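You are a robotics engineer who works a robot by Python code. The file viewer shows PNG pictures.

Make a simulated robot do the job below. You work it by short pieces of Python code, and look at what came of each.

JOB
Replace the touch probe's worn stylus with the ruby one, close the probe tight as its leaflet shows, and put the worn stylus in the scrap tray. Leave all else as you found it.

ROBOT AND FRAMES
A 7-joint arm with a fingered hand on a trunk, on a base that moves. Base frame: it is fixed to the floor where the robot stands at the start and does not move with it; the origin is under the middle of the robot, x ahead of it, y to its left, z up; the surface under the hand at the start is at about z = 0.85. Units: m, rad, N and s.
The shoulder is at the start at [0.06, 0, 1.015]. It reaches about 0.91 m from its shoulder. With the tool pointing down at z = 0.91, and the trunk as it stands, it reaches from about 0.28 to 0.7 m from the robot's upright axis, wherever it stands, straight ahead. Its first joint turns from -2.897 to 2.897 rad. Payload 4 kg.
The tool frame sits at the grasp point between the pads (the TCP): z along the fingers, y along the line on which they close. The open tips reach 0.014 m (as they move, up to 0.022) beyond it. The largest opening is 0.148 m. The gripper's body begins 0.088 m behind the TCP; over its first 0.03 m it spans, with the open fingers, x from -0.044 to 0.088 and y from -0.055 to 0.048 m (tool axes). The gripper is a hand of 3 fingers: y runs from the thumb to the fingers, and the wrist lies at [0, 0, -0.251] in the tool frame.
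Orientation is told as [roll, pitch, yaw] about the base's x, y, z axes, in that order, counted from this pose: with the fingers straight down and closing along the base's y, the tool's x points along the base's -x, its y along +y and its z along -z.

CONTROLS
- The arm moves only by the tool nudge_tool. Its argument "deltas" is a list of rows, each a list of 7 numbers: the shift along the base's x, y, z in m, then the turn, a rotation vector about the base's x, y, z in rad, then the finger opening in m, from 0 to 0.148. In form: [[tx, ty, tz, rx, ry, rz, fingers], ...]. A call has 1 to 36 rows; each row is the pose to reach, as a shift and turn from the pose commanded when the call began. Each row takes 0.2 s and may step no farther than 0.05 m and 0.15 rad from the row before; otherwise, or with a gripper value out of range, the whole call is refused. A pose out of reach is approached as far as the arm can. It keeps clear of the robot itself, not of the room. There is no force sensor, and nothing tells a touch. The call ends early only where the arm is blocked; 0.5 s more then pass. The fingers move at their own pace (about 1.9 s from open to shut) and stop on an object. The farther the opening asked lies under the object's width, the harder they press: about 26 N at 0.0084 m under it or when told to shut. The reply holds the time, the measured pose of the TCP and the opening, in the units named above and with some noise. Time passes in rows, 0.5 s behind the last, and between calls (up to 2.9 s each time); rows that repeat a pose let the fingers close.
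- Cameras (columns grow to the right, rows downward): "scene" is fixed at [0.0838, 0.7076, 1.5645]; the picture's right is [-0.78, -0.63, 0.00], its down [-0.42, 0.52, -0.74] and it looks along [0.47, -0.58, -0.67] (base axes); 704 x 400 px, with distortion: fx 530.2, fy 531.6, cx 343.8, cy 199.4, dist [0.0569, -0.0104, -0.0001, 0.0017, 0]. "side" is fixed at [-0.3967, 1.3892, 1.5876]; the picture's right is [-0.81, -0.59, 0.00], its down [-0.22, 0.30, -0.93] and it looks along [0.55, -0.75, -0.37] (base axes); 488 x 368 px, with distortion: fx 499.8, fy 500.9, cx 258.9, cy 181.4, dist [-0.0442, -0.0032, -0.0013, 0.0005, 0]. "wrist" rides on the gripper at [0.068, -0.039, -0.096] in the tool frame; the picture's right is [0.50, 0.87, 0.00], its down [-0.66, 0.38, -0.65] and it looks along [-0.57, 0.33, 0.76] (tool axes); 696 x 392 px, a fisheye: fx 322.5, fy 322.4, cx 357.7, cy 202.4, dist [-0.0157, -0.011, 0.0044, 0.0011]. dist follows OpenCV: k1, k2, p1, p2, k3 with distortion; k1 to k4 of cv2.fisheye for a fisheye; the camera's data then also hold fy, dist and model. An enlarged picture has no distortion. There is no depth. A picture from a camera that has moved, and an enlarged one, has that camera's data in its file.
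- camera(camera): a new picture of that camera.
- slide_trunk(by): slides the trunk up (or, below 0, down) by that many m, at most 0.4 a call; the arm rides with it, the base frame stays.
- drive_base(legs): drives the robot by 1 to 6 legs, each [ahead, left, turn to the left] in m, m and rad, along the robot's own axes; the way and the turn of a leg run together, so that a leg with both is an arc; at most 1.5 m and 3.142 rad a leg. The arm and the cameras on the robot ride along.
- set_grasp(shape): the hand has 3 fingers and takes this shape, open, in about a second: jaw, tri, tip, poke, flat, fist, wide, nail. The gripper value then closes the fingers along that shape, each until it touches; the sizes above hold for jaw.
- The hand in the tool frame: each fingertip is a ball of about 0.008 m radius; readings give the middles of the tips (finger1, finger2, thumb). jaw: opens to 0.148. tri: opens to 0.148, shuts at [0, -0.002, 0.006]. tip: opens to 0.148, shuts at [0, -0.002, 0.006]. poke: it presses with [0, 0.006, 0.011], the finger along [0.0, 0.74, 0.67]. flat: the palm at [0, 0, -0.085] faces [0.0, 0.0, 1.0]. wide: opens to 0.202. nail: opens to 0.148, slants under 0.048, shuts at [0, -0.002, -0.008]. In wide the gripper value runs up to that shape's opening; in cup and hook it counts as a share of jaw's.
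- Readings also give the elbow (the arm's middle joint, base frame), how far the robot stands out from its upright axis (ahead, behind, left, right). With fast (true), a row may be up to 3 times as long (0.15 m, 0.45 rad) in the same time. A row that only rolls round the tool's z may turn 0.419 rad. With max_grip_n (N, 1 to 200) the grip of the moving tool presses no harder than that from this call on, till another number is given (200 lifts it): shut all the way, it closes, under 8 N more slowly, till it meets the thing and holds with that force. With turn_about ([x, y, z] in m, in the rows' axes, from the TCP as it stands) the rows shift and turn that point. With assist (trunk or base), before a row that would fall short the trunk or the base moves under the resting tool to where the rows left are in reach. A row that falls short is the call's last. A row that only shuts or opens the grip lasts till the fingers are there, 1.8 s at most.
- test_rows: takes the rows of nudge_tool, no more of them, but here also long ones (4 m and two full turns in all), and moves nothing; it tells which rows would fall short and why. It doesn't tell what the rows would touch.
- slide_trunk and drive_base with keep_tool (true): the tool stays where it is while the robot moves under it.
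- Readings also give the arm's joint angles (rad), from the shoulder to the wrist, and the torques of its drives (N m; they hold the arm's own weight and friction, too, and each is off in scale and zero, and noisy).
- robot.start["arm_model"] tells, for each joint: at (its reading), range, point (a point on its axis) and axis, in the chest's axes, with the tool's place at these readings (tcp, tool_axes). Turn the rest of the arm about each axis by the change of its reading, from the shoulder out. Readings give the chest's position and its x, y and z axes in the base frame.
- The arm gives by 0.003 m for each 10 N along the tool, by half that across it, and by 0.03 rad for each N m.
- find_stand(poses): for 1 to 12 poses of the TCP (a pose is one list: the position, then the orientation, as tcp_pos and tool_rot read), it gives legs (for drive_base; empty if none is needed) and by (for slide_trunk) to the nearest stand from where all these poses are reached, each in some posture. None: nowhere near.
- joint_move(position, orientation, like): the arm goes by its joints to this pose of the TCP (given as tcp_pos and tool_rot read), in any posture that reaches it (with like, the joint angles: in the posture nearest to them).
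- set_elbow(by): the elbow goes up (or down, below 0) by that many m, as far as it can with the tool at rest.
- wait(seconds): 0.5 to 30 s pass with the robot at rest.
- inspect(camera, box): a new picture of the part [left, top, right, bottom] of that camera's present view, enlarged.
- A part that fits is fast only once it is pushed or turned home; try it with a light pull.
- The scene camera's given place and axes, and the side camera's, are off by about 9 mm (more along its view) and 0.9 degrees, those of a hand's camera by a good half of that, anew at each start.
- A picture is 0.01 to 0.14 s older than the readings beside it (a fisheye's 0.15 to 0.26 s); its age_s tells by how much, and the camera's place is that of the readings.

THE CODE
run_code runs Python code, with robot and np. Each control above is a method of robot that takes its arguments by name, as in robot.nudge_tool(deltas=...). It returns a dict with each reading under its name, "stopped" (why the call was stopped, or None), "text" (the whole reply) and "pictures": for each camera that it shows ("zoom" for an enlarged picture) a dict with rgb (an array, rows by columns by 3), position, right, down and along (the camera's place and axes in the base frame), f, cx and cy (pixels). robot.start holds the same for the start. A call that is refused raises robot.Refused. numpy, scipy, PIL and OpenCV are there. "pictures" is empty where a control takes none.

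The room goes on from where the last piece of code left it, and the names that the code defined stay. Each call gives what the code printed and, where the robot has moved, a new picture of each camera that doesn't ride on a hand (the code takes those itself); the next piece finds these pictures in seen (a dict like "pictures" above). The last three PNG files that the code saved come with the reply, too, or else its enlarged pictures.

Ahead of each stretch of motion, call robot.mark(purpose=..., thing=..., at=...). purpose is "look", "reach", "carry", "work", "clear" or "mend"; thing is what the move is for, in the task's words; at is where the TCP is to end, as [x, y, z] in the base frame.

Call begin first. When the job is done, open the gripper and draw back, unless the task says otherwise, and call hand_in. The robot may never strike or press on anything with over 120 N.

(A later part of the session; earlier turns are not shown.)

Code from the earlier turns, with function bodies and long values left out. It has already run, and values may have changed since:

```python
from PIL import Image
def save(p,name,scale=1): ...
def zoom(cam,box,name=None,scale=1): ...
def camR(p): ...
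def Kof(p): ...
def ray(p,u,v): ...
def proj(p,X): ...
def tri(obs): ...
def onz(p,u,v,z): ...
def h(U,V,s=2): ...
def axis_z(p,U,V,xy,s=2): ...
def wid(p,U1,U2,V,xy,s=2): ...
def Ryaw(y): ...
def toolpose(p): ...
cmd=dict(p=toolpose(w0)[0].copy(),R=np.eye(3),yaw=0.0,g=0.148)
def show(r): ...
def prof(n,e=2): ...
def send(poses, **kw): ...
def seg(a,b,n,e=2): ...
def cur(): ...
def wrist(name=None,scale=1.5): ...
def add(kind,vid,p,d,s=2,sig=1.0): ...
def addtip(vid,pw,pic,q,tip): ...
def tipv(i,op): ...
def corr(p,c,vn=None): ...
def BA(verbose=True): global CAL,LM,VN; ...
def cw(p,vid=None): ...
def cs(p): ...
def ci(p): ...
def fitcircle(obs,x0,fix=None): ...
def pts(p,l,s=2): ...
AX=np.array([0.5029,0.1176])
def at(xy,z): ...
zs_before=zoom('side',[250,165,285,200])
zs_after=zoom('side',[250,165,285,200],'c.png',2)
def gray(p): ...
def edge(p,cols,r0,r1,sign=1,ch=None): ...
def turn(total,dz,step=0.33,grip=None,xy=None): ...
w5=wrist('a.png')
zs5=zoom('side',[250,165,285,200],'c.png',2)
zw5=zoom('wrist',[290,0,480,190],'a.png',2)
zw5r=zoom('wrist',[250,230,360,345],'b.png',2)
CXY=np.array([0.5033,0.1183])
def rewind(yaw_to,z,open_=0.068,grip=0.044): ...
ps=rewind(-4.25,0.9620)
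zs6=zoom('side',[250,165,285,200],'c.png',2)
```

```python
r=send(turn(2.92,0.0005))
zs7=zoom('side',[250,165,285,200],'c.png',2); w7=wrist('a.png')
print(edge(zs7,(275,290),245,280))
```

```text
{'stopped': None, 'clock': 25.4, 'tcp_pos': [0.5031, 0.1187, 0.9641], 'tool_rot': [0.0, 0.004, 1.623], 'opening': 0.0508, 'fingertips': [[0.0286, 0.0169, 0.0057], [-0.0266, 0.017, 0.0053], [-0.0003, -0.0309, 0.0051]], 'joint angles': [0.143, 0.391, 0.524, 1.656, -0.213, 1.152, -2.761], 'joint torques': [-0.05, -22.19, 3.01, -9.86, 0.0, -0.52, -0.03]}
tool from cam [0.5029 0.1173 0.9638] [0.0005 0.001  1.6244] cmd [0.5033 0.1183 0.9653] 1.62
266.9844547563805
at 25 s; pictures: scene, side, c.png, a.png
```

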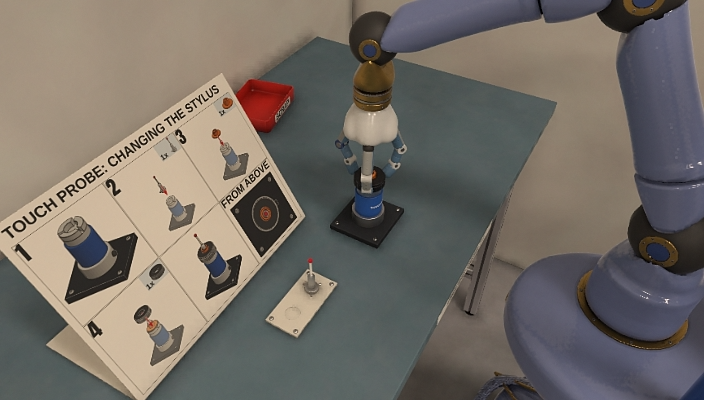

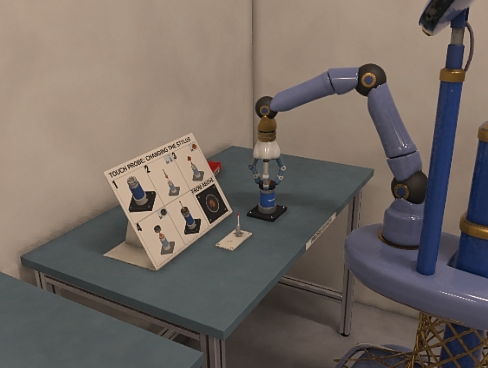

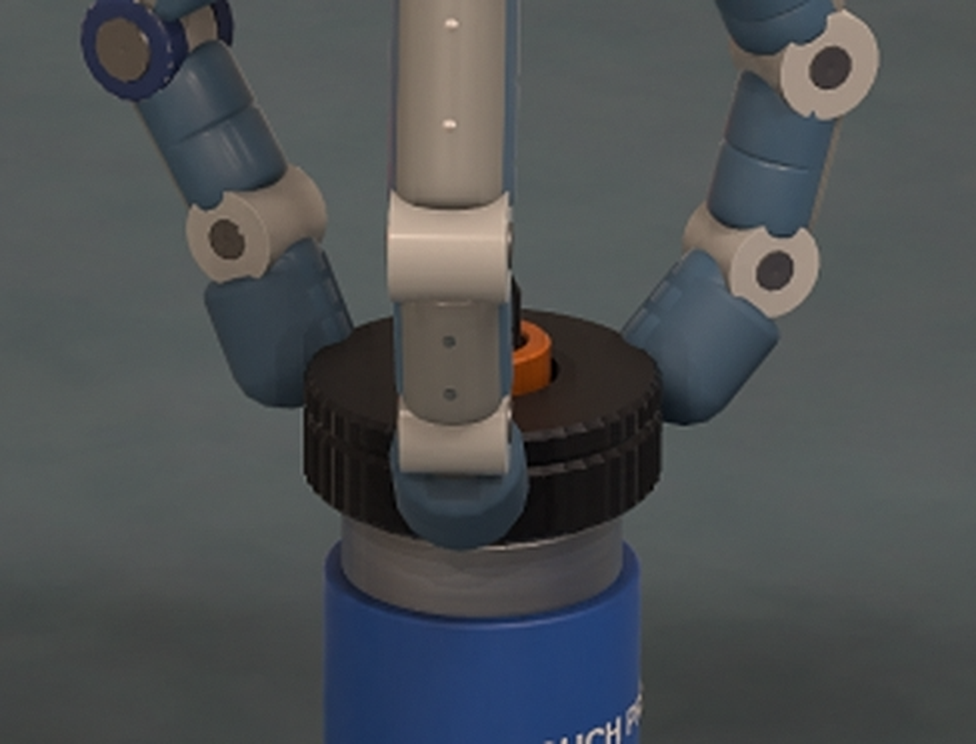

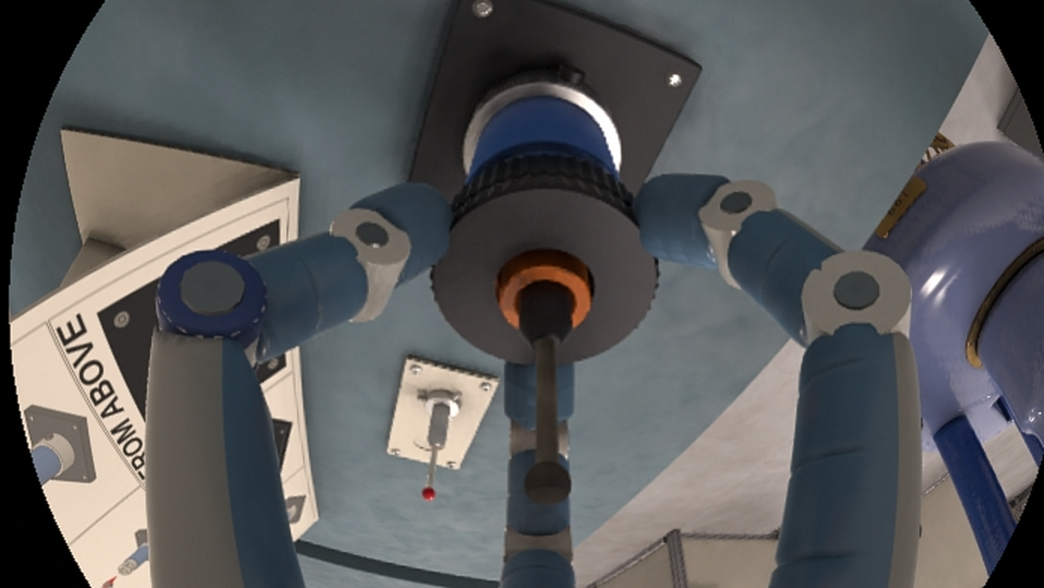

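```python
zs7b=zoom('side',[250,165,285,200])
for n,p in dict(before=zs_before,half=zs_after,one=zs5,onehalf=zs6,two=zs7,two_b=zs7b).items():
    print(n,[round(edge(p,c,150,172,-1),2) for c in [(270,280),(280,290),(290,300)]],[round(edge(p,c,255,280),2) for c in [(268,278),(278,288),(288,298)]])
im=np.hstack([p['rgb'][140:290,255:340] for p in (zs_after,zs5,zs6,zs7)]); Image.fromarray(im).resize((im.shape[1]*4,im.shape[0]*4),Image.BICUBIC).save('a.png')
```

```text
before [np.float64(157.24), np.float64(158.27), np.float64(154.7)] [np.float64(273.5), np.float64(255.57), np.float64(277.16)]
half [np.float64(159.67), np.float64(161.62), np.float64(164.11)] [np.float64(272.37), np.float64(270.54), np.float64(267.77)]
one [np.float64(158.47), np.float64(160.41), np.float64(162.83)] [np.float64(270.79), np.float64(269.15), np.float64(266.6)]
onehalf [np.float64(157.05), np.float64(158.94), np.float64(161.57)] [np.float64(269.45), np.float64(267.6), np.float64(265.23)]
two [np.float64(155.61), np.float64(157.64), np.float64(160.23)] [np.float64(269.03), np.float64(266.9), np.float64(263.88)]
two_b [np.float64(155.61), np.float64(157.65), np.float64(160.21)] [np.float64(269.04), np.float64(266.9), np.float64(263.98)]
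at 25 s; pictures: a.png
```

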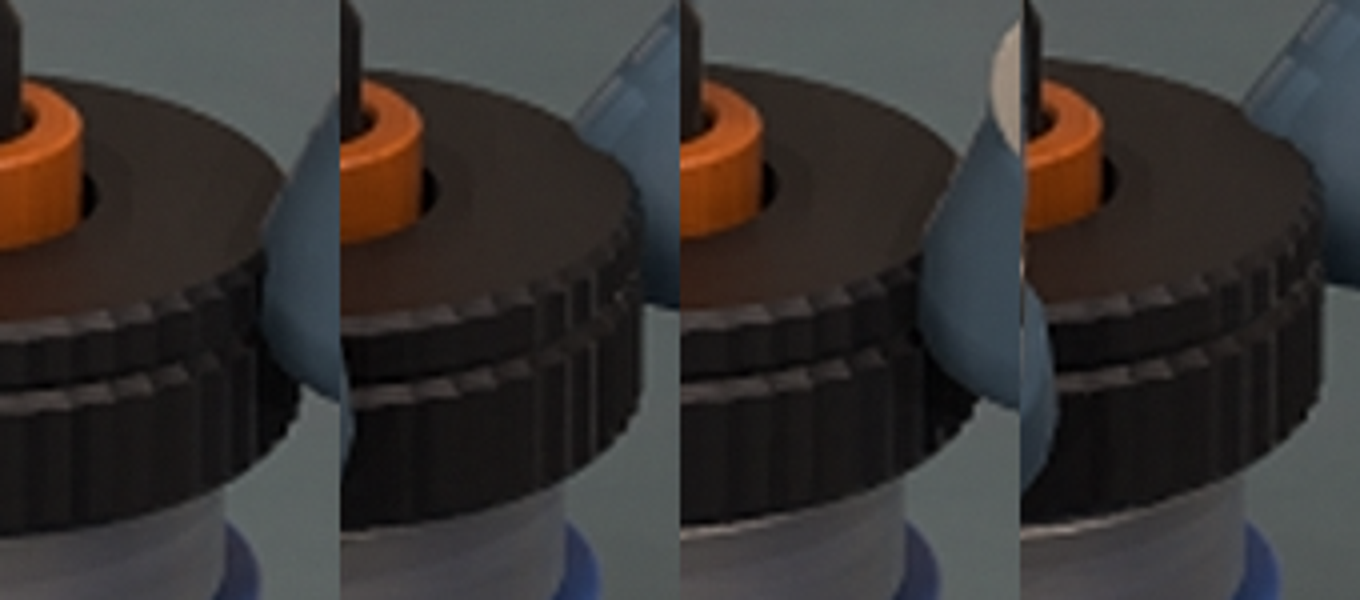

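```python
def captop(p=None):
    if p is None: p=zoom('side',[250,165,285,200],'c.png',2)
    return [round(float(edge(p,c,135,172,-1)),2) for c in [(270,280),(280,290),(290,300)]]
TOT=11.69
r=send(rewind(-4.25,0.9630))
r=send(turn(2.95,0.0028)); TOT+=2.95
t=captop(); print(TOT,t)
if t[1]>157.64-1.35-1.5:
    r=send(turn(2.92,0.0005)); TOT+=2.92
    t=captop(); print(TOT,t)
w8=wrist('a.png')
```

```text
{'stopped': None, 'clock': 30.6, 'tcp_pos': [0.5031, 0.1184, 0.964], 'tool_rot': [-0.004, 0.001, 2.039], 'opening': 0.0513, 'fingertips': [[0.0287, 0.0162, 0.0048], [-0.0273, 0.0162, 0.0053], [0.0002, -0.0302, 0.0054]], 'joint angles': [-0.661, 0.387, -0.52, 1.662, 0.209, 1.145, 2.763], 'joint torques': [-0.08, -18.49, -2.4, -7.24, 0.11, -0.1, 0.02]}
{'stopped': None, 'clock': 33.0, 'tcp_pos': [0.5015, 0.1164, 0.9651], 'tool_rot': [-0.005, -0.006, -1.3], 'opening': 0.0509, 'fingertips': [[0.0274, 0.015, 0.0046], [-0.0292, 0.0145, 0.0053], [-0.0004, -0.0318, 0.0055]], 'joint angles': [-0.258, 0.349, 0.003, 1.656, -0.007, 1.141, -0.009], 'joint torques': [-1.55, -22.36, 2.69, -10.47, 1.05, -0.96, 0.0]}
14.64 [154.2, 156.11, 158.74]
{'stopped': None, 'clock': 35.4, 'tcp_pos': [0.5043, 0.1174, 0.965], 'tool_rot': [-0.002, -0.001, 1.619], 'opening': 0.0501, 'fingertips': [[0.0288, 0.0162, 0.0057], [-0.0275, 0.0161, 0.0057], [-0.0004, -0.0312, 0.0039]], 'joint angles': [0.145, 0.386, 0.518, 1.656, -0.206, 1.152, -2.763], 'joint torques': [-0.84, -21.32, 2.89, -8.61, 0.4, -0.44, 0.0]}
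17.560000000000002 [152.84, 154.78, 157.5]
tool from cam [0.5028 0.1174 0.9661] [-0.0006 -0.0023  1.6185] cmd [0.5033 0.1183 0.9663] 1.62
at 35 s; pictures: scene, side, c.png, a.png
```

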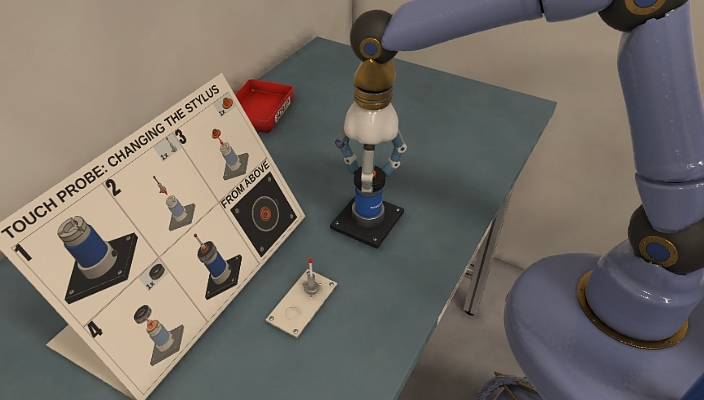

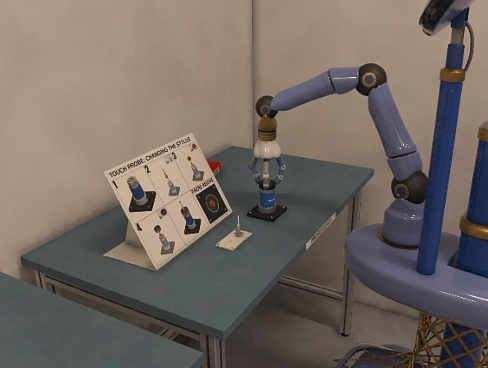

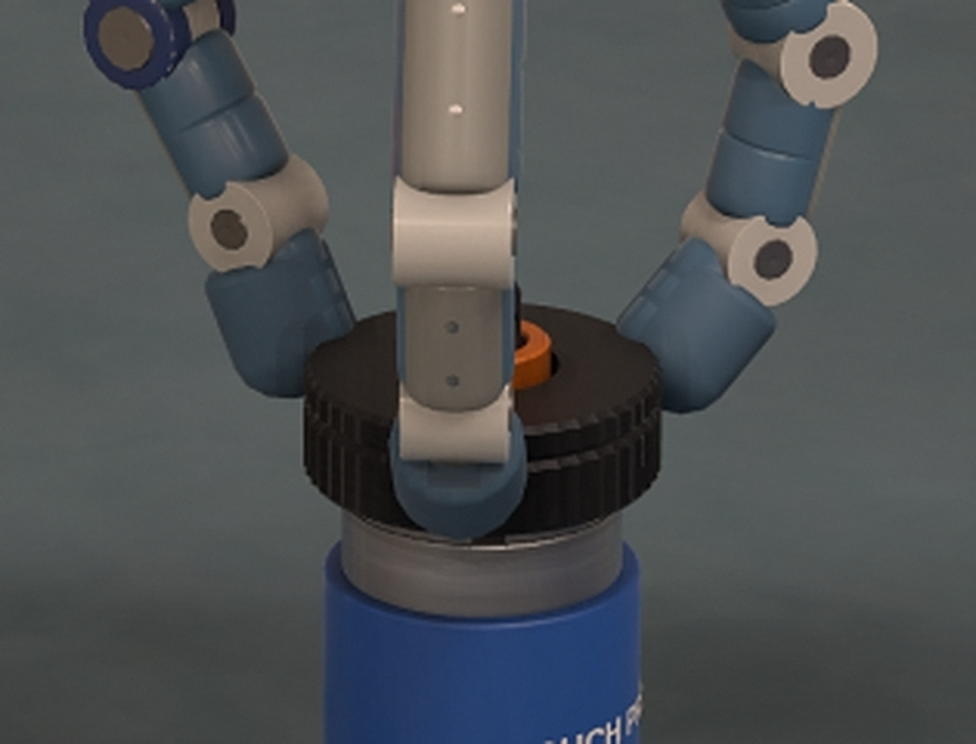

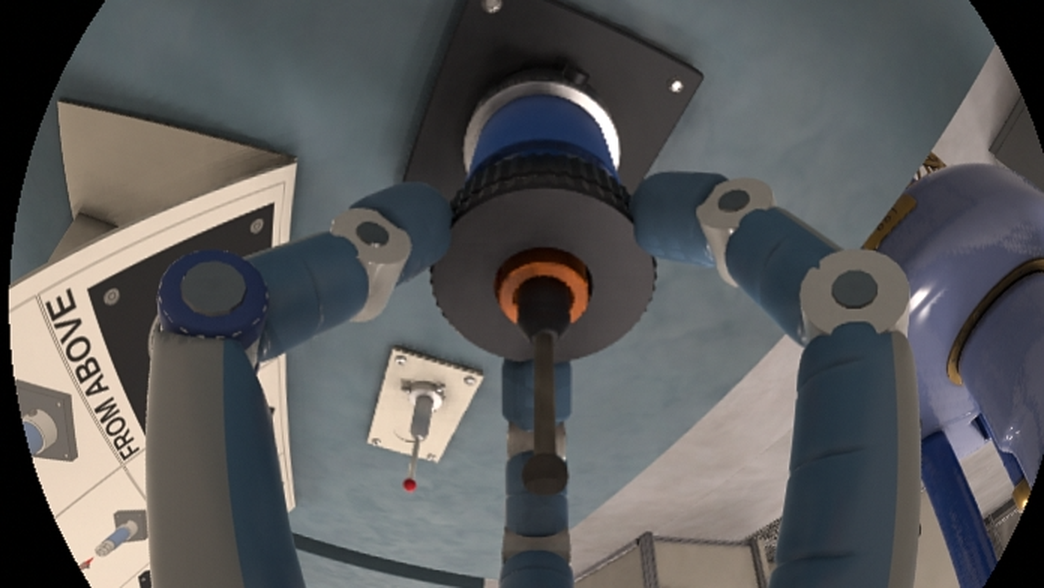

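```python
w9=wrist('a.png'); print(w9['age_s'],w8['age_s'],w7['age_s'],w5['age_s'])
z=zoom('scene',[350,165,390,200],'b.png',1.5)
```

```text
tool from cam [0.5028 0.1174 0.9661] [-0.0006 -0.0023  1.6185] cmd [0.5033 0.1183 0.9663] 1.62
0.232 0.232 0.218 0.235
at 35 s; pictures: a.png, b.png
```

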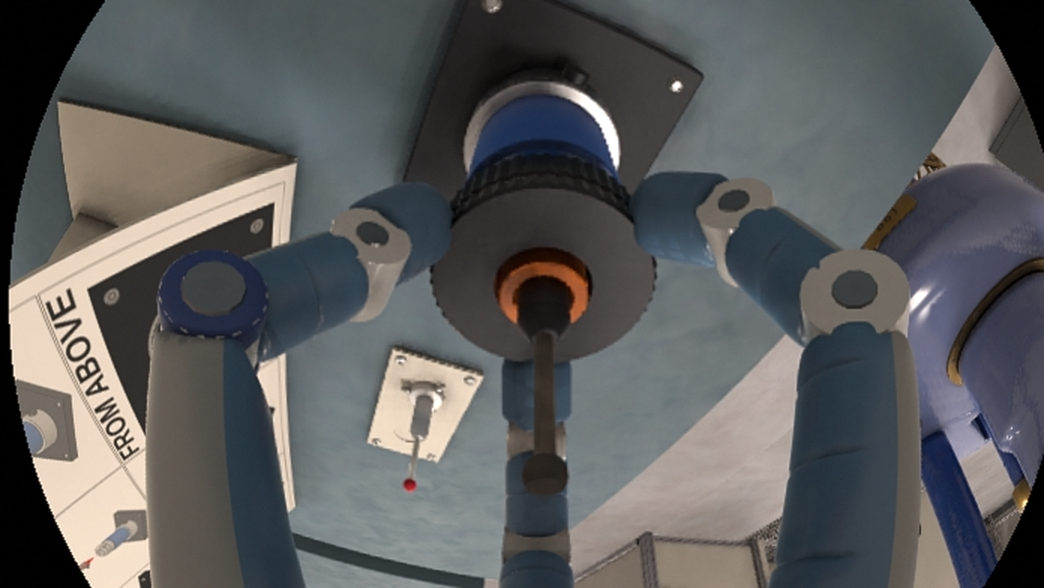

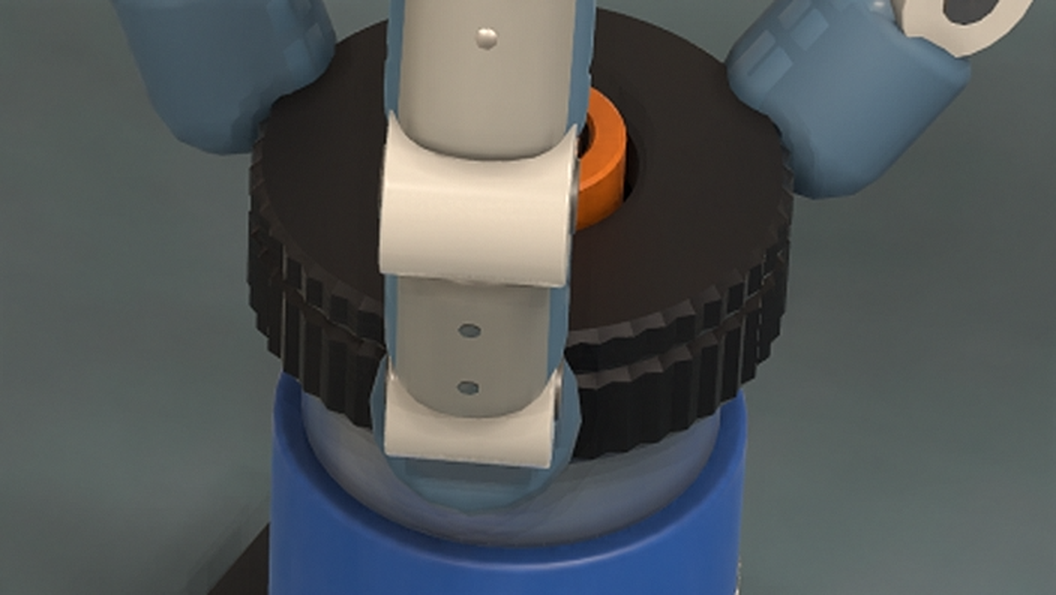

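```python
last=154.78
r=send(rewind(-4.25,0.9628))
r=send(turn(2.95,0.0026)); TOT+=2.95
t=captop(); print(TOT,t)
if t[1]>last-1.35-1.2:
    last=t[1]
    r=send(turn(2.92,0.0005)); TOT+=2.92
    t=captop(); print(TOT,t)
w8=wrist('a.png')
```

```text
{'stopped': None, 'clock': 40.5, 'tcp_pos': [0.5029, 0.1188, 0.9637], 'tool_rot': [0.001, -0.003, 2.033], 'opening': 0.0522, 'fingertips': [[0.03, 0.0167, 0.0049], [-0.0284, 0.015, 0.0046], [-0.0007, -0.0302, 0.0036]], 'joint angles': [-0.667, 0.391, -0.525, 1.658, 0.211, 1.148, 2.766], 'joint torques': [0.0, -18.05, -2.63, -7.18, 0.02, -0.07, 0.04]}
{'stopped': None, 'clock': 43.1, 'tcp_pos': [0.5018, 0.1163, 0.9653], 'tool_rot': [-0.007, -0.004, -1.295], 'opening': 0.0522, 'fingertips': [[0.0279, 0.0161, 0.0051], [-0.0272, 0.0171, 0.006], [0.0004, -0.0316, 0.0049]], 'joint angles': [-0.26, 0.349, 0.0, 1.658, -0.005, 1.14, -0.012], 'joint torques': [-1.85, -20.73, 1.95, -9.59, 1.07, -0.74, 0.0]}
20.51 [151.57, 153.43, 156.0]
{'stopped': None, 'clock': 45.5, 'tcp_pos': [0.5023, 0.1169, 0.9645], 'tool_rot': [-0.001, -0.003, 1.621], 'opening': 0.052, 'fingertips': [[0.0279, 0.0161, 0.0051], [-0.0269, 0.0162, 0.0047], [0.0004, -0.0316, 0.0049]], 'joint angles': [0.141, 0.384, 0.515, 1.658, -0.202, 1.152, -2.768], 'joint torques': [-1.55, -21.21, 4.38, -9.53, 0.45, -0.75, 0.0]}
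23.43 [150.26, 152.06, 154.69]
tool from cam [0.5023 0.1171 0.9655] [0.0001 0.0009 1.6229] cmd [0.5033 0.1183 0.9659] 1.62
at 45 s; pictures: scene, side, c.png, a.png
```

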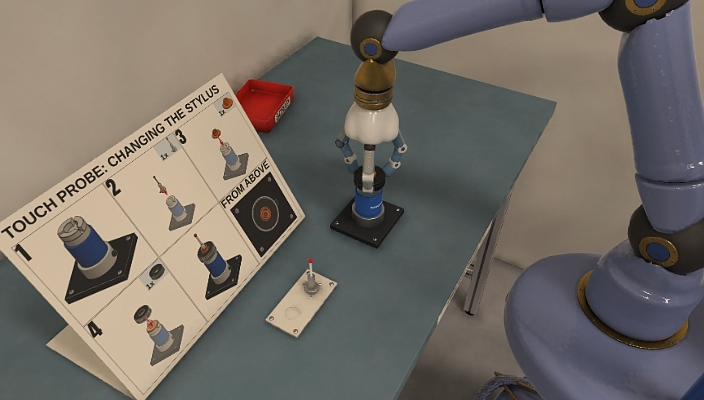

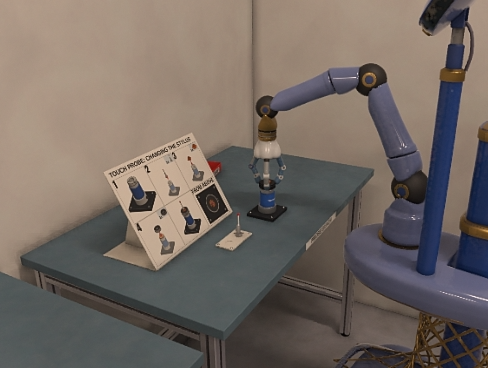

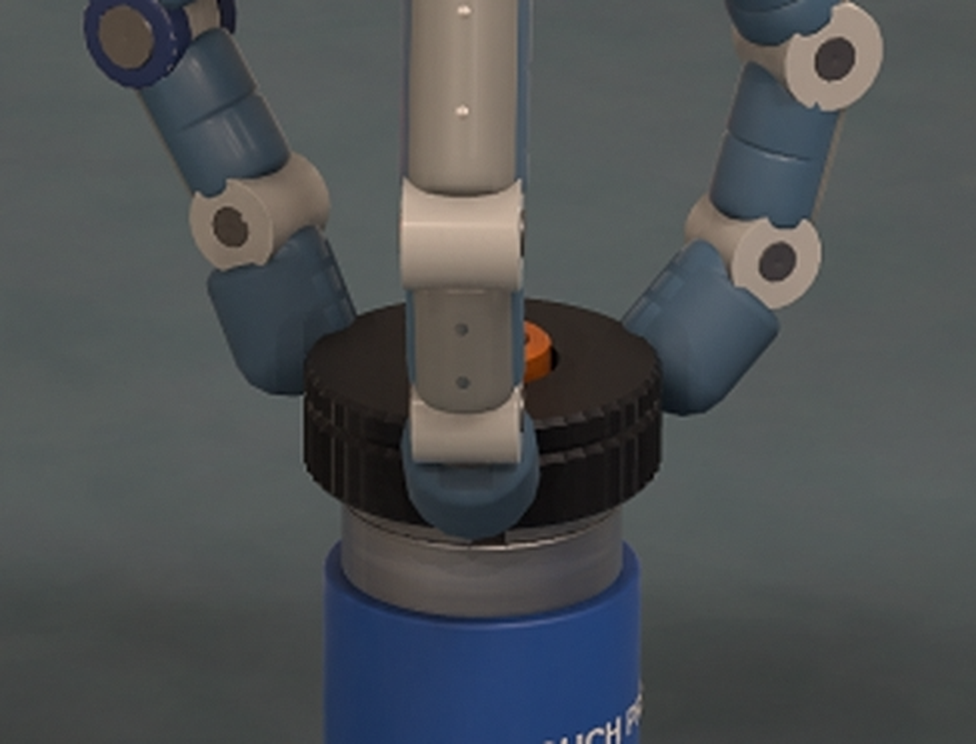

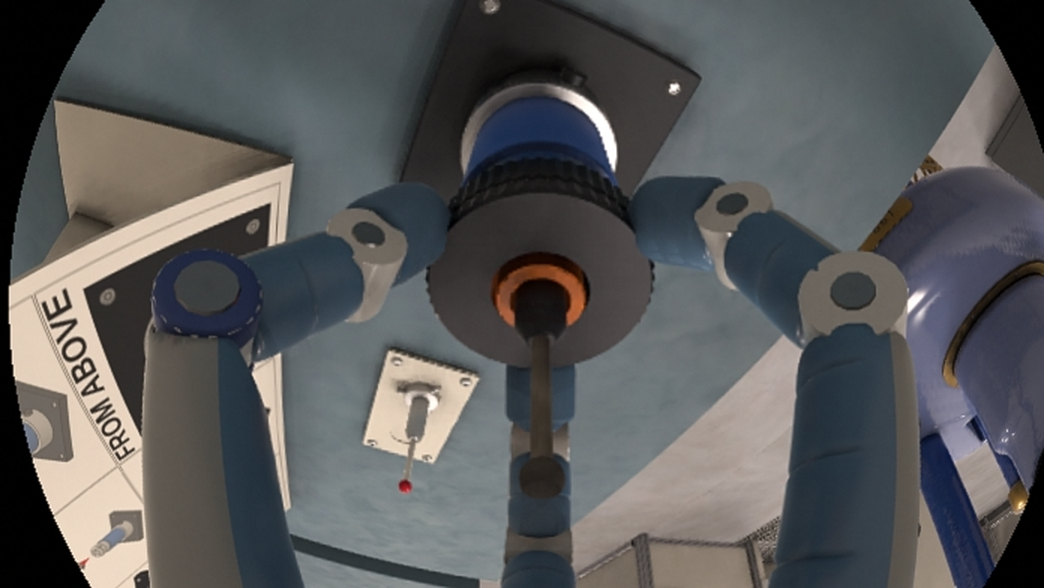

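```python
last=152.06
r=send(rewind(-4.25,0.9637))
r=send(turn(2.95,0.0028)); TOT+=2.95
t=captop(); print(TOT,t)
if t[1]>last-1.35-1.0:
    last=t[1]
    r=send(turn(2.92,0.0005)); TOT+=2.92
    t=captop(); print(TOT,t)
w8=wrist('a.png')
```

```text
{'stopped': None, 'clock': 51.0, 'tcp_pos': [0.5033, 0.1182, 0.9653], 'tool_rot': [-0.001, -0.001, 2.038], 'opening': 0.052, 'fingertips': [[0.0299, 0.0166, 0.005], [-0.028, 0.015, 0.0046], [0.0, -0.0308, 0.0054]], 'joint angles': [-0.672, 0.389, -0.532, 1.658, 0.213, 1.15, 2.763], 'joint torques': [0.24, -18.18, -3.01, -6.65, -0.14, -0.11, 0.06]}
{'stopped': None, 'clock': 53.5, 'tcp_pos': [0.5012, 0.1162, 0.9667], 'tool_rot': [-0.001, -0.003, -1.294], 'opening': 0.0518, 'fingertips': [[0.0299, 0.016, 0.0049], [-0.028, 0.015, 0.0046], [0.0, -0.0309, 0.0047]], 'joint angles': [-0.262, 0.344, -0.005, 1.658, 0.0, 1.141, -0.019], 'joint torques': [-1.28, -19.24, 1.86, -8.3, 1.01, -1.03, -0.03]}
26.38 [143.02, 144.96, 147.59]
tool from cam [0.5015 0.1139 0.9679] [-0.0026 -0.0032 -1.2946] cmd [0.5033 0.1183 0.9665] -1.2999999999999998
at 53 s; pictures: scene, side, c.png, a.png
```

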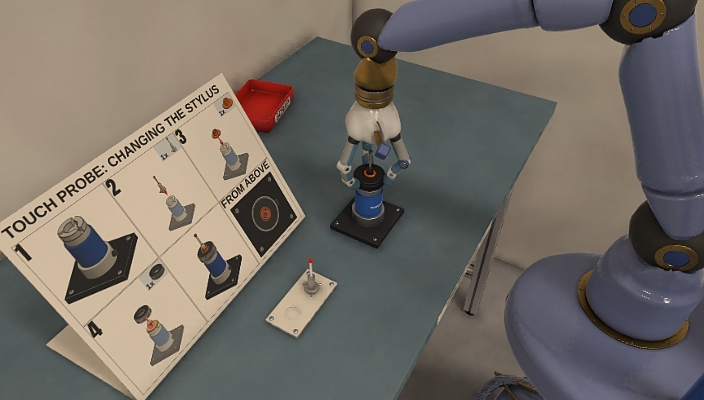

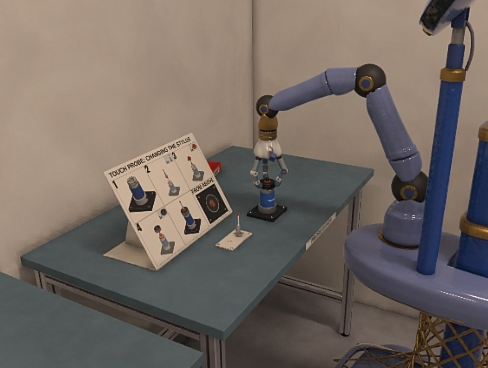

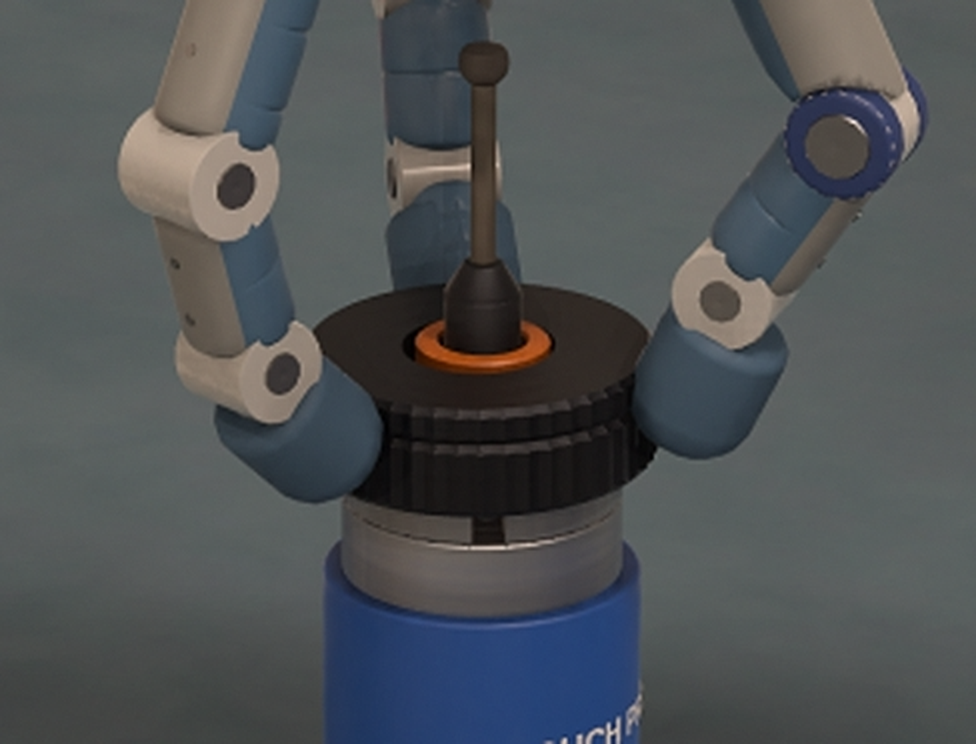

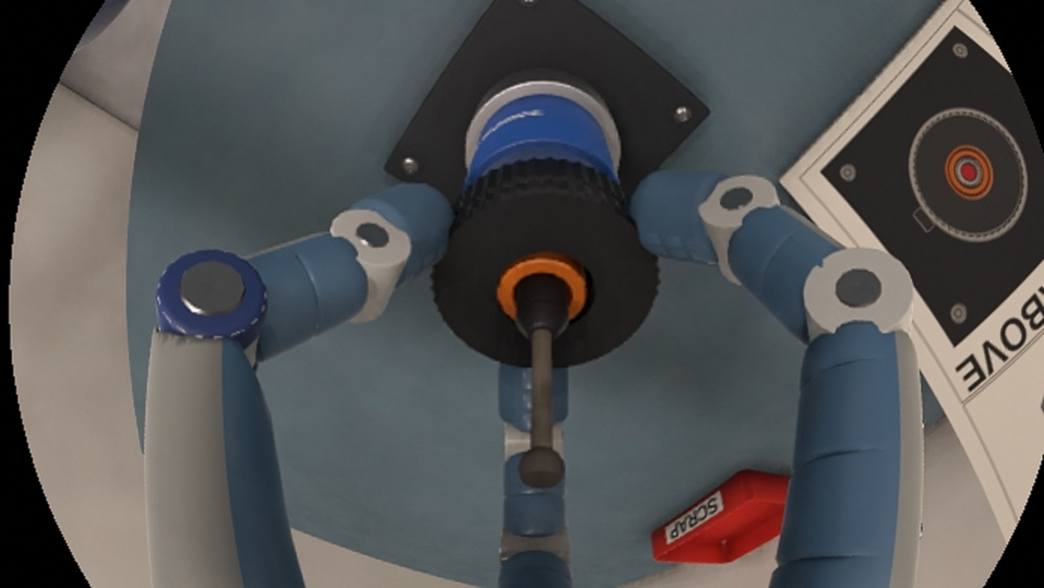

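```python
def path(wps,vmax=0.04,wmax=0.14,blend=0.02,v0=0.006,v1=0.004,acc=0.012):
    # wps: list of (pos,yaw,grip), from the current pose; corners rounded; returns rows of 0.2 s
    W=[cur()]+[(np.array(p,float),y,g) for p,y,g in wps]
    Q=np.array([[*p,y,g] for p,y,g in W]); sc=np.array([1,1,1,vmax/wmax,0])
    def L(a,b): return max(np.linalg.norm((a-b)[:3]),abs(a[3]-b[3])*sc[3])
    pts_=[Q[0]]
    for i in range(1,len(Q)-1):
        l0,l1=L(Q[i-1],Q[i]),L(Q[i],Q[i+1]); a=Q[i]+(Q[i-1]-Q[i])*min(blend/l0,.45); b=Q[i]+(Q[i+1]-Q[i])*min(blend/l1,.45)
        for t in np.linspace(0,1,12): pts_.append((1-t)**2*a+2*t*(1-t)*Q[i]+t*t*b)
    pts_.append(Q[-1]); pts_=np.array(pts_)
    s=np.concatenate([[0],np.cumsum([L(a,b) for a,b in zip(pts_[:-1],pts_[1:])])]); T=s[-1]
    n=1
    while True:
        i=np.arange(n); v=np.minimum(vmax,np.minimum(v0+acc*i,v1+acc*0.7*(n-1-i)))
        if v.sum()>=T: break
        n+=1
    ss=np.cumsum(v)/v.sum()*T
    out=np.stack([np.interp(ss,s,pts_[:,k]) for k in range(5)],1)
    return [(o[:3],float(o[3]),float(o[4])) for o in out]
CAPXY=np.array([0.46,-0.03])
robot.mark(purpose='carry',thing="probe's cap, set aside on the table",at=[0.46,-0.03,0.865])
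y0=cmd['yaw']
ps=path([([*CXY,1.065],y0,0.044),([*CAPXY,1.03],y0,0.044),([*CAPXY,0.8650],y0,0.044)],blend=0.022,v0=0.004,v1=0.002)
for p in ps: print(p[0])
r=send(ps)
wc=wrist('a.png'); z=zoom('scene',[400,135,480,200],'b.png',1.5); z=zoom('side',[275,165,325,215],'c.png',2)
```

```text
[0.5033 0.1183 0.9703]
[0.5033 0.1183 0.9857]
[0.5033 0.1183 1.0126]
[0.503  0.1174 1.0509]
[0.4938 0.0856 1.0573]
[0.4833 0.0497 1.0488]
[0.4728 0.0137 1.0403]
[ 0.4625 -0.0213  1.0293]
[ 0.46   -0.03    0.9936]
[ 0.46   -0.03    0.9552]
[ 0.46   -0.03    0.9211]
[ 0.46  -0.03   0.895]
[ 0.46   -0.03    0.8769]
[ 0.46   -0.03    0.8669]
[ 0.46  -0.03   0.865]
{'stopped': None, 'clock': 56.8, 'tcp_pos': [0.4592, -0.0302, 0.8684], 'tool_rot': [0.004, 0.002, -1.301], 'opening': 0.0507, 'fingertips': [[0.0309, 0.0186, 0.0054], [-0.0283, 0.017, 0.0055], [0.0006, -0.0284, 0.0045]], 'joint angles': [-0.014, 0.34, -0.106, 2.016, 0.054, 0.785, -0.396], 'joint torques': [0.17, -14.27, -0.05, -3.88, 0.17, -0.15, -0.01]}
tool from cam [ 0.4602 -0.0306  0.8677] [ 0.0033 -0.0004 -1.2988] cmd [ 0.46  -0.03   0.865] -1.2999999999999998
at 57 s; pictures: scene, side, a.png, b.png, c.png
```

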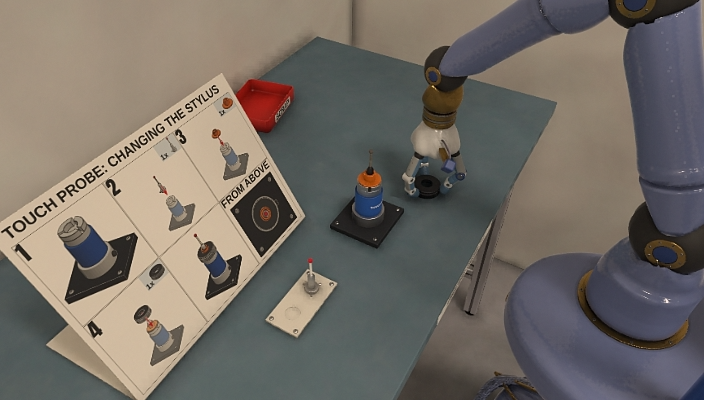

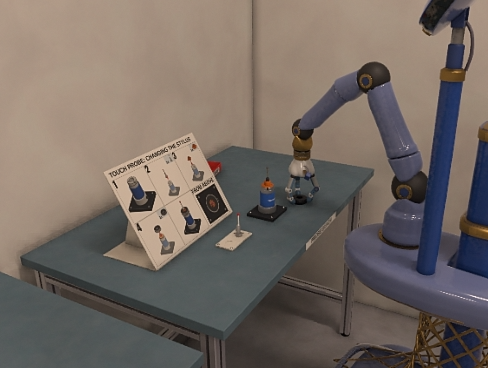

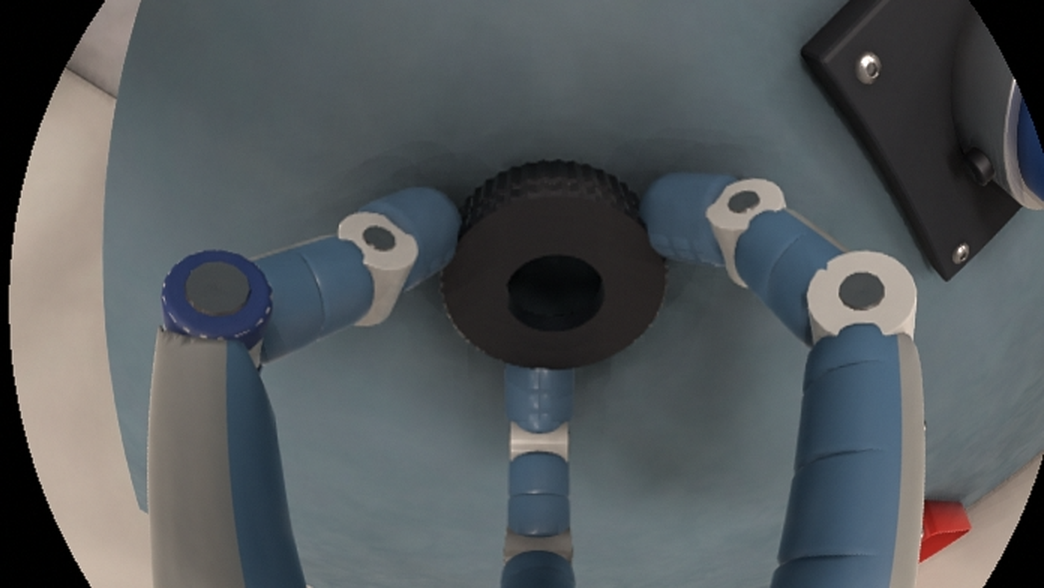

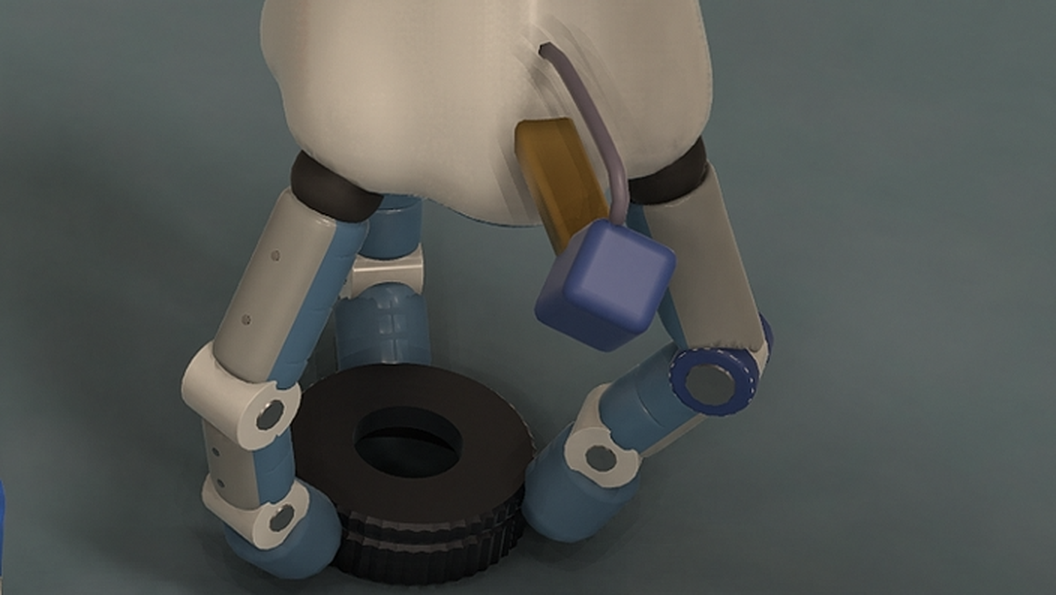

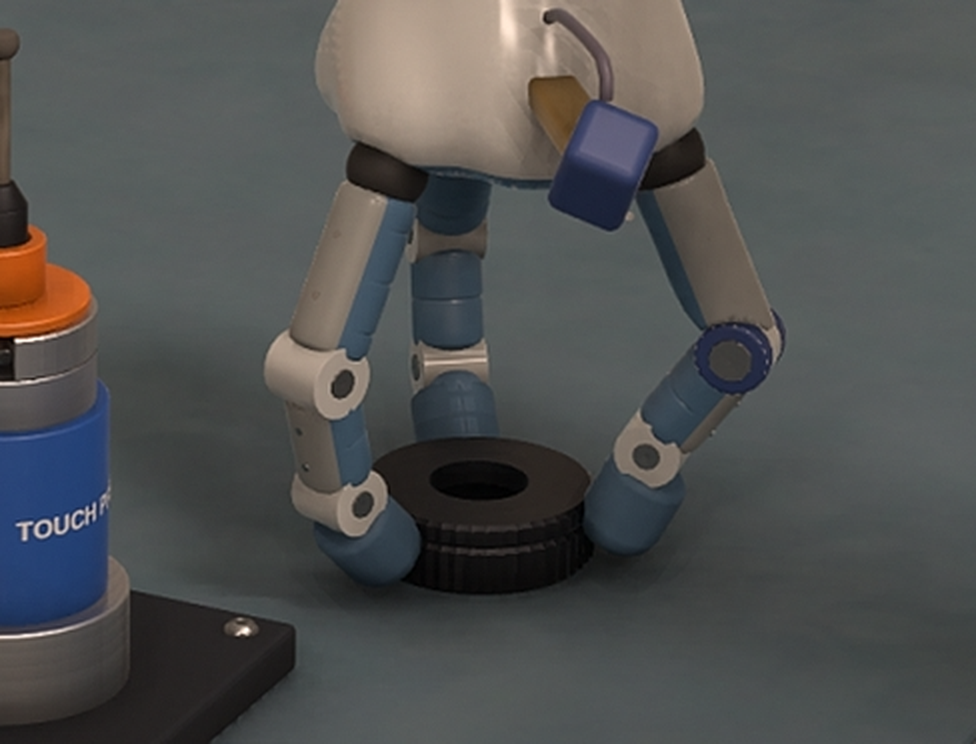

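```python
zq=zoom('side',[250,165,285,200],'a.png',2); zq2=zoom('scene',[345,145,395,200],'b.png',2)
```

```text
at 57 s; pictures: a.png, b.png
```

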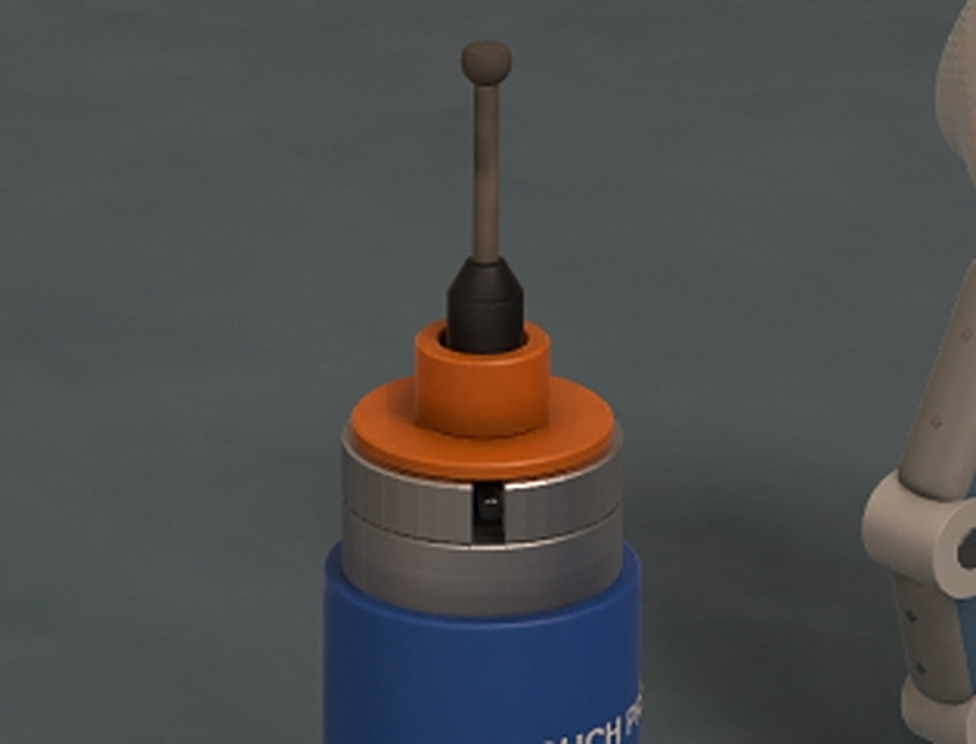

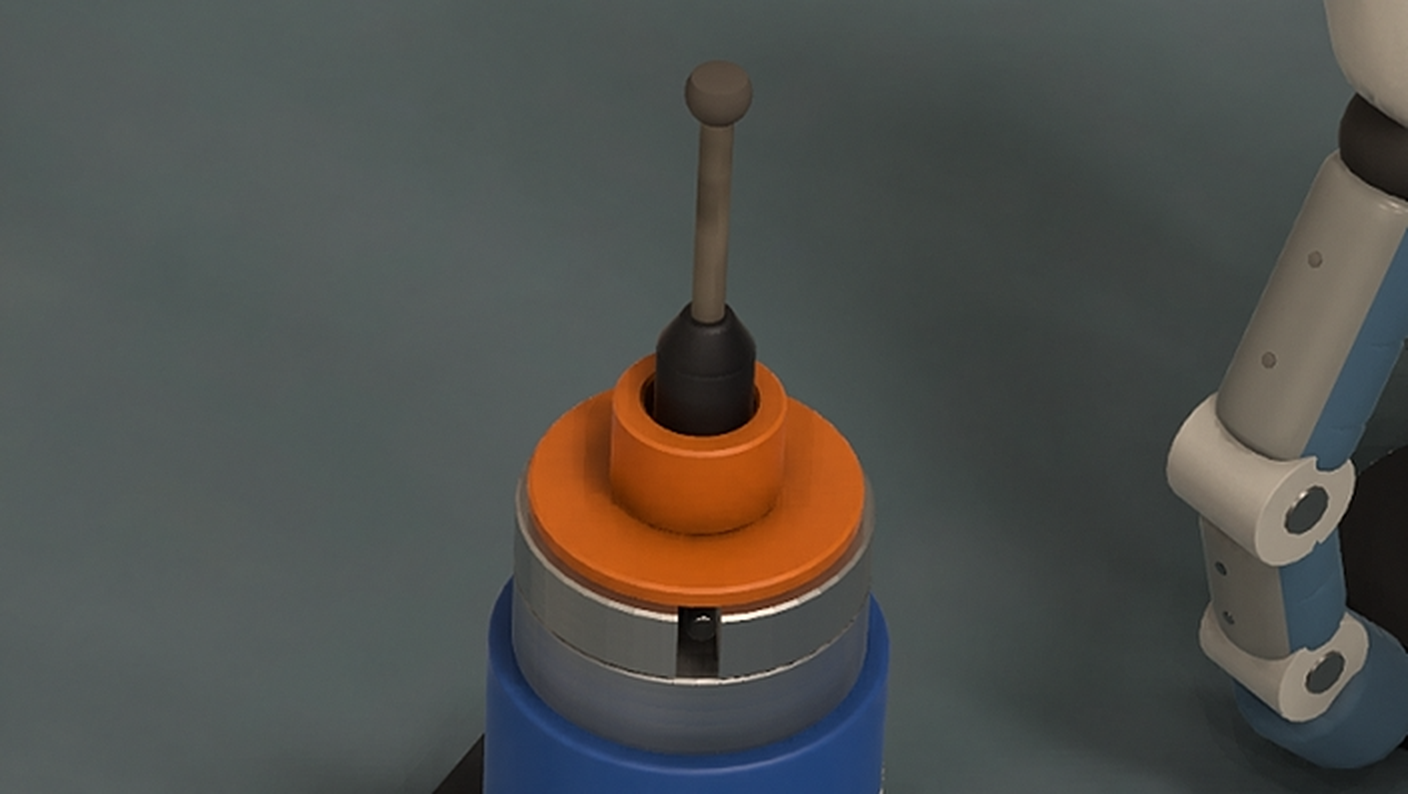

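```python
for n,q in dict(sleeve_top=(415,551,341),flange_top=(351,614,419),neck_top=(342,623,433),slot_bot=(342,623,496),shank=(447,524,290)).items(): print(n,wid(ci(zq),*q,AX))
d=(AX-ci(zq)['position'][:2]); d/=np.linalg.norm(d)
print('tube base',axis_z(ci(zq),483,436,AX-d*0.0105)[0],'tube top',axis_z(ci(zq),483,362,AX-d*0.0105)[0])
print('flange top/bot',[axis_z(ci(zq),483,V,AX-d*0.0207)[0] for V in (466,481)],'neck top/slot bottom',[axis_z(ci(zq),483,V,AX-d*0.022)[0] for V in (484,546)])
for U in (471,505): 
    X=axis_z(ci(zq),U,546,AX-d*0.022)[0]; print(X,np.degrees(np.arctan2(*(X[:2]-AX)[::-1])))
for U in (676,719):
    X=onz(cs(zq2),*h(U,680),0.9425); print(X,np.hypot(*(X[:2]-AX)),np.degrees(np.arctan2(*(X[:2]-AX)[::-1])))
```

```text
sleeve_top (np.float64(0.0212), np.float64(0.9692))
flange_top (np.float64(0.0411), np.float64(0.9561))
neck_top (np.float64(0.044), np.float64(0.9538))
slot_bot (np.float64(0.0441), np.float64(0.9431))
shank (np.float64(0.012), np.float64(0.9777))
tube base [0.4964 0.1259 0.9574] tube top [0.4964 0.1259 0.9698]
flange top/bot [array([0.4905, 0.1342, 0.9566]), array([0.4905, 0.1342, 0.9541])] neck top/slot bottom [array([0.4897, 0.1352, 0.9542]), array([0.4897, 0.1352, 0.9438])]
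[0.4912 0.1363 0.9437] 122.11172855536769
[0.4869 0.1332 0.9438] 135.70721252007704
[0.4917 0.1353 0.9425] 0.020919268233950798 122.3258925035176
[0.4877 0.132  0.9425] 0.02096841484439664 136.56321564870433
at 57 s; pictures: none, as the robot has not moved
```

```python
robot.mark(purpose='clear',thing="probe's cap",at=[0.46,-0.03,0.95])
y0=cmd['yaw']
r=send([(np.array([*CAPXY,0.8675]),y0,0.060),(np.array([*CAPXY,0.8675]),y0,0.072)])
zcap=zoom('wrist',[270,90,460,280],'a.png',1.5); wcap=wrist()
robot.mark(purpose='reach',thing='orange sleeve',at=[0.503,0.118,0.971])
ps=path([([*CAPXY,0.95],y0,0.072),([0.478,0.035,1.058],y0,0.05),([*CXY,1.058],y0,0.042),([*CXY,0.9715],y0,0.040)],blend=0.03,v0=0.008,v1=0.002)
for p in ps: print(p[0],round(p[2],3))
r=send(ps)
ws=wrist(); zws=zoom('wrist',[270,90,460,280],'b.png',1.5); z=zoom('side',[250,165,285,200],'c.png',2)
```

```text
{'stopped': None, 'clock': 58.6, 'tcp_pos': [0.4599, -0.0307, 0.868], 'tool_rot': [0.003, 0.0, -1.301], 'opening': 0.072, 'fingertips': [[0.038, 0.0224, 0.0048], [-0.0383, 0.0217, 0.0059], [0.0, -0.0437, 0.006]], 'joint angles': [-0.014, 0.337, -0.106, 2.018, 0.052, 0.787, -0.394], 'joint torques': [-0.02, -16.07, -0.37, -4.87, 0.06, -0.09, 0.01]}
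tool from cam [ 0.4595 -0.0306  0.8675] [ 0.0017  0.0015 -1.2994] cmd [ 0.46   -0.03    0.8675] -1.2999999999999998
[ 0.46   -0.03    0.8749] 0.072
[ 0.46   -0.03    0.8935] 0.072
[ 0.46   -0.0299  0.9232] 0.072
[ 0.462  -0.0227  0.9593] 0.07
[ 0.4669 -0.005   0.9915] 0.064
[0.4722 0.0139 1.023 ] 0.057
[0.4787 0.037  1.0508] 0.051
[0.489  0.0713 1.058 ] 0.047
[0.4996 0.1062 1.0543] 0.043
[0.5033 0.1183 1.0257] 0.041
[0.5033 0.1183 1.0004] 0.041
[0.5033 0.1183 0.983 ] 0.04
[0.5033 0.1183 0.9734] 0.04
[0.5033 0.1183 0.9715] 0.04
{'stopped': None, 'clock': 61.7, 'tcp_pos': [0.5046, 0.1186, 0.971], 'tool_rot': [0.003, 0.0, -1.301], 'opening': 0.0402, 'fingertips': [[0.0236, 0.0142, 0.0067], [-0.0249, 0.0136, 0.0057], [-0.0003, -0.0282, 0.0063]], 'joint angles': [-0.244, 0.344, 0.017, 1.644, -0.005, 1.152, -0.007], 'joint torques': [-0.09, -18.42, 0.0, -5.85, 0.07, -0.11, 0.01]}
tool from cam [0.5031 0.118  0.9714] [ 0.0022  0.0004 -1.3009] cmd [0.5033 0.1183 0.9715] -1.2999999999999998
at 62 s; pictures: scene, side, a.png, b.png, c.png
```

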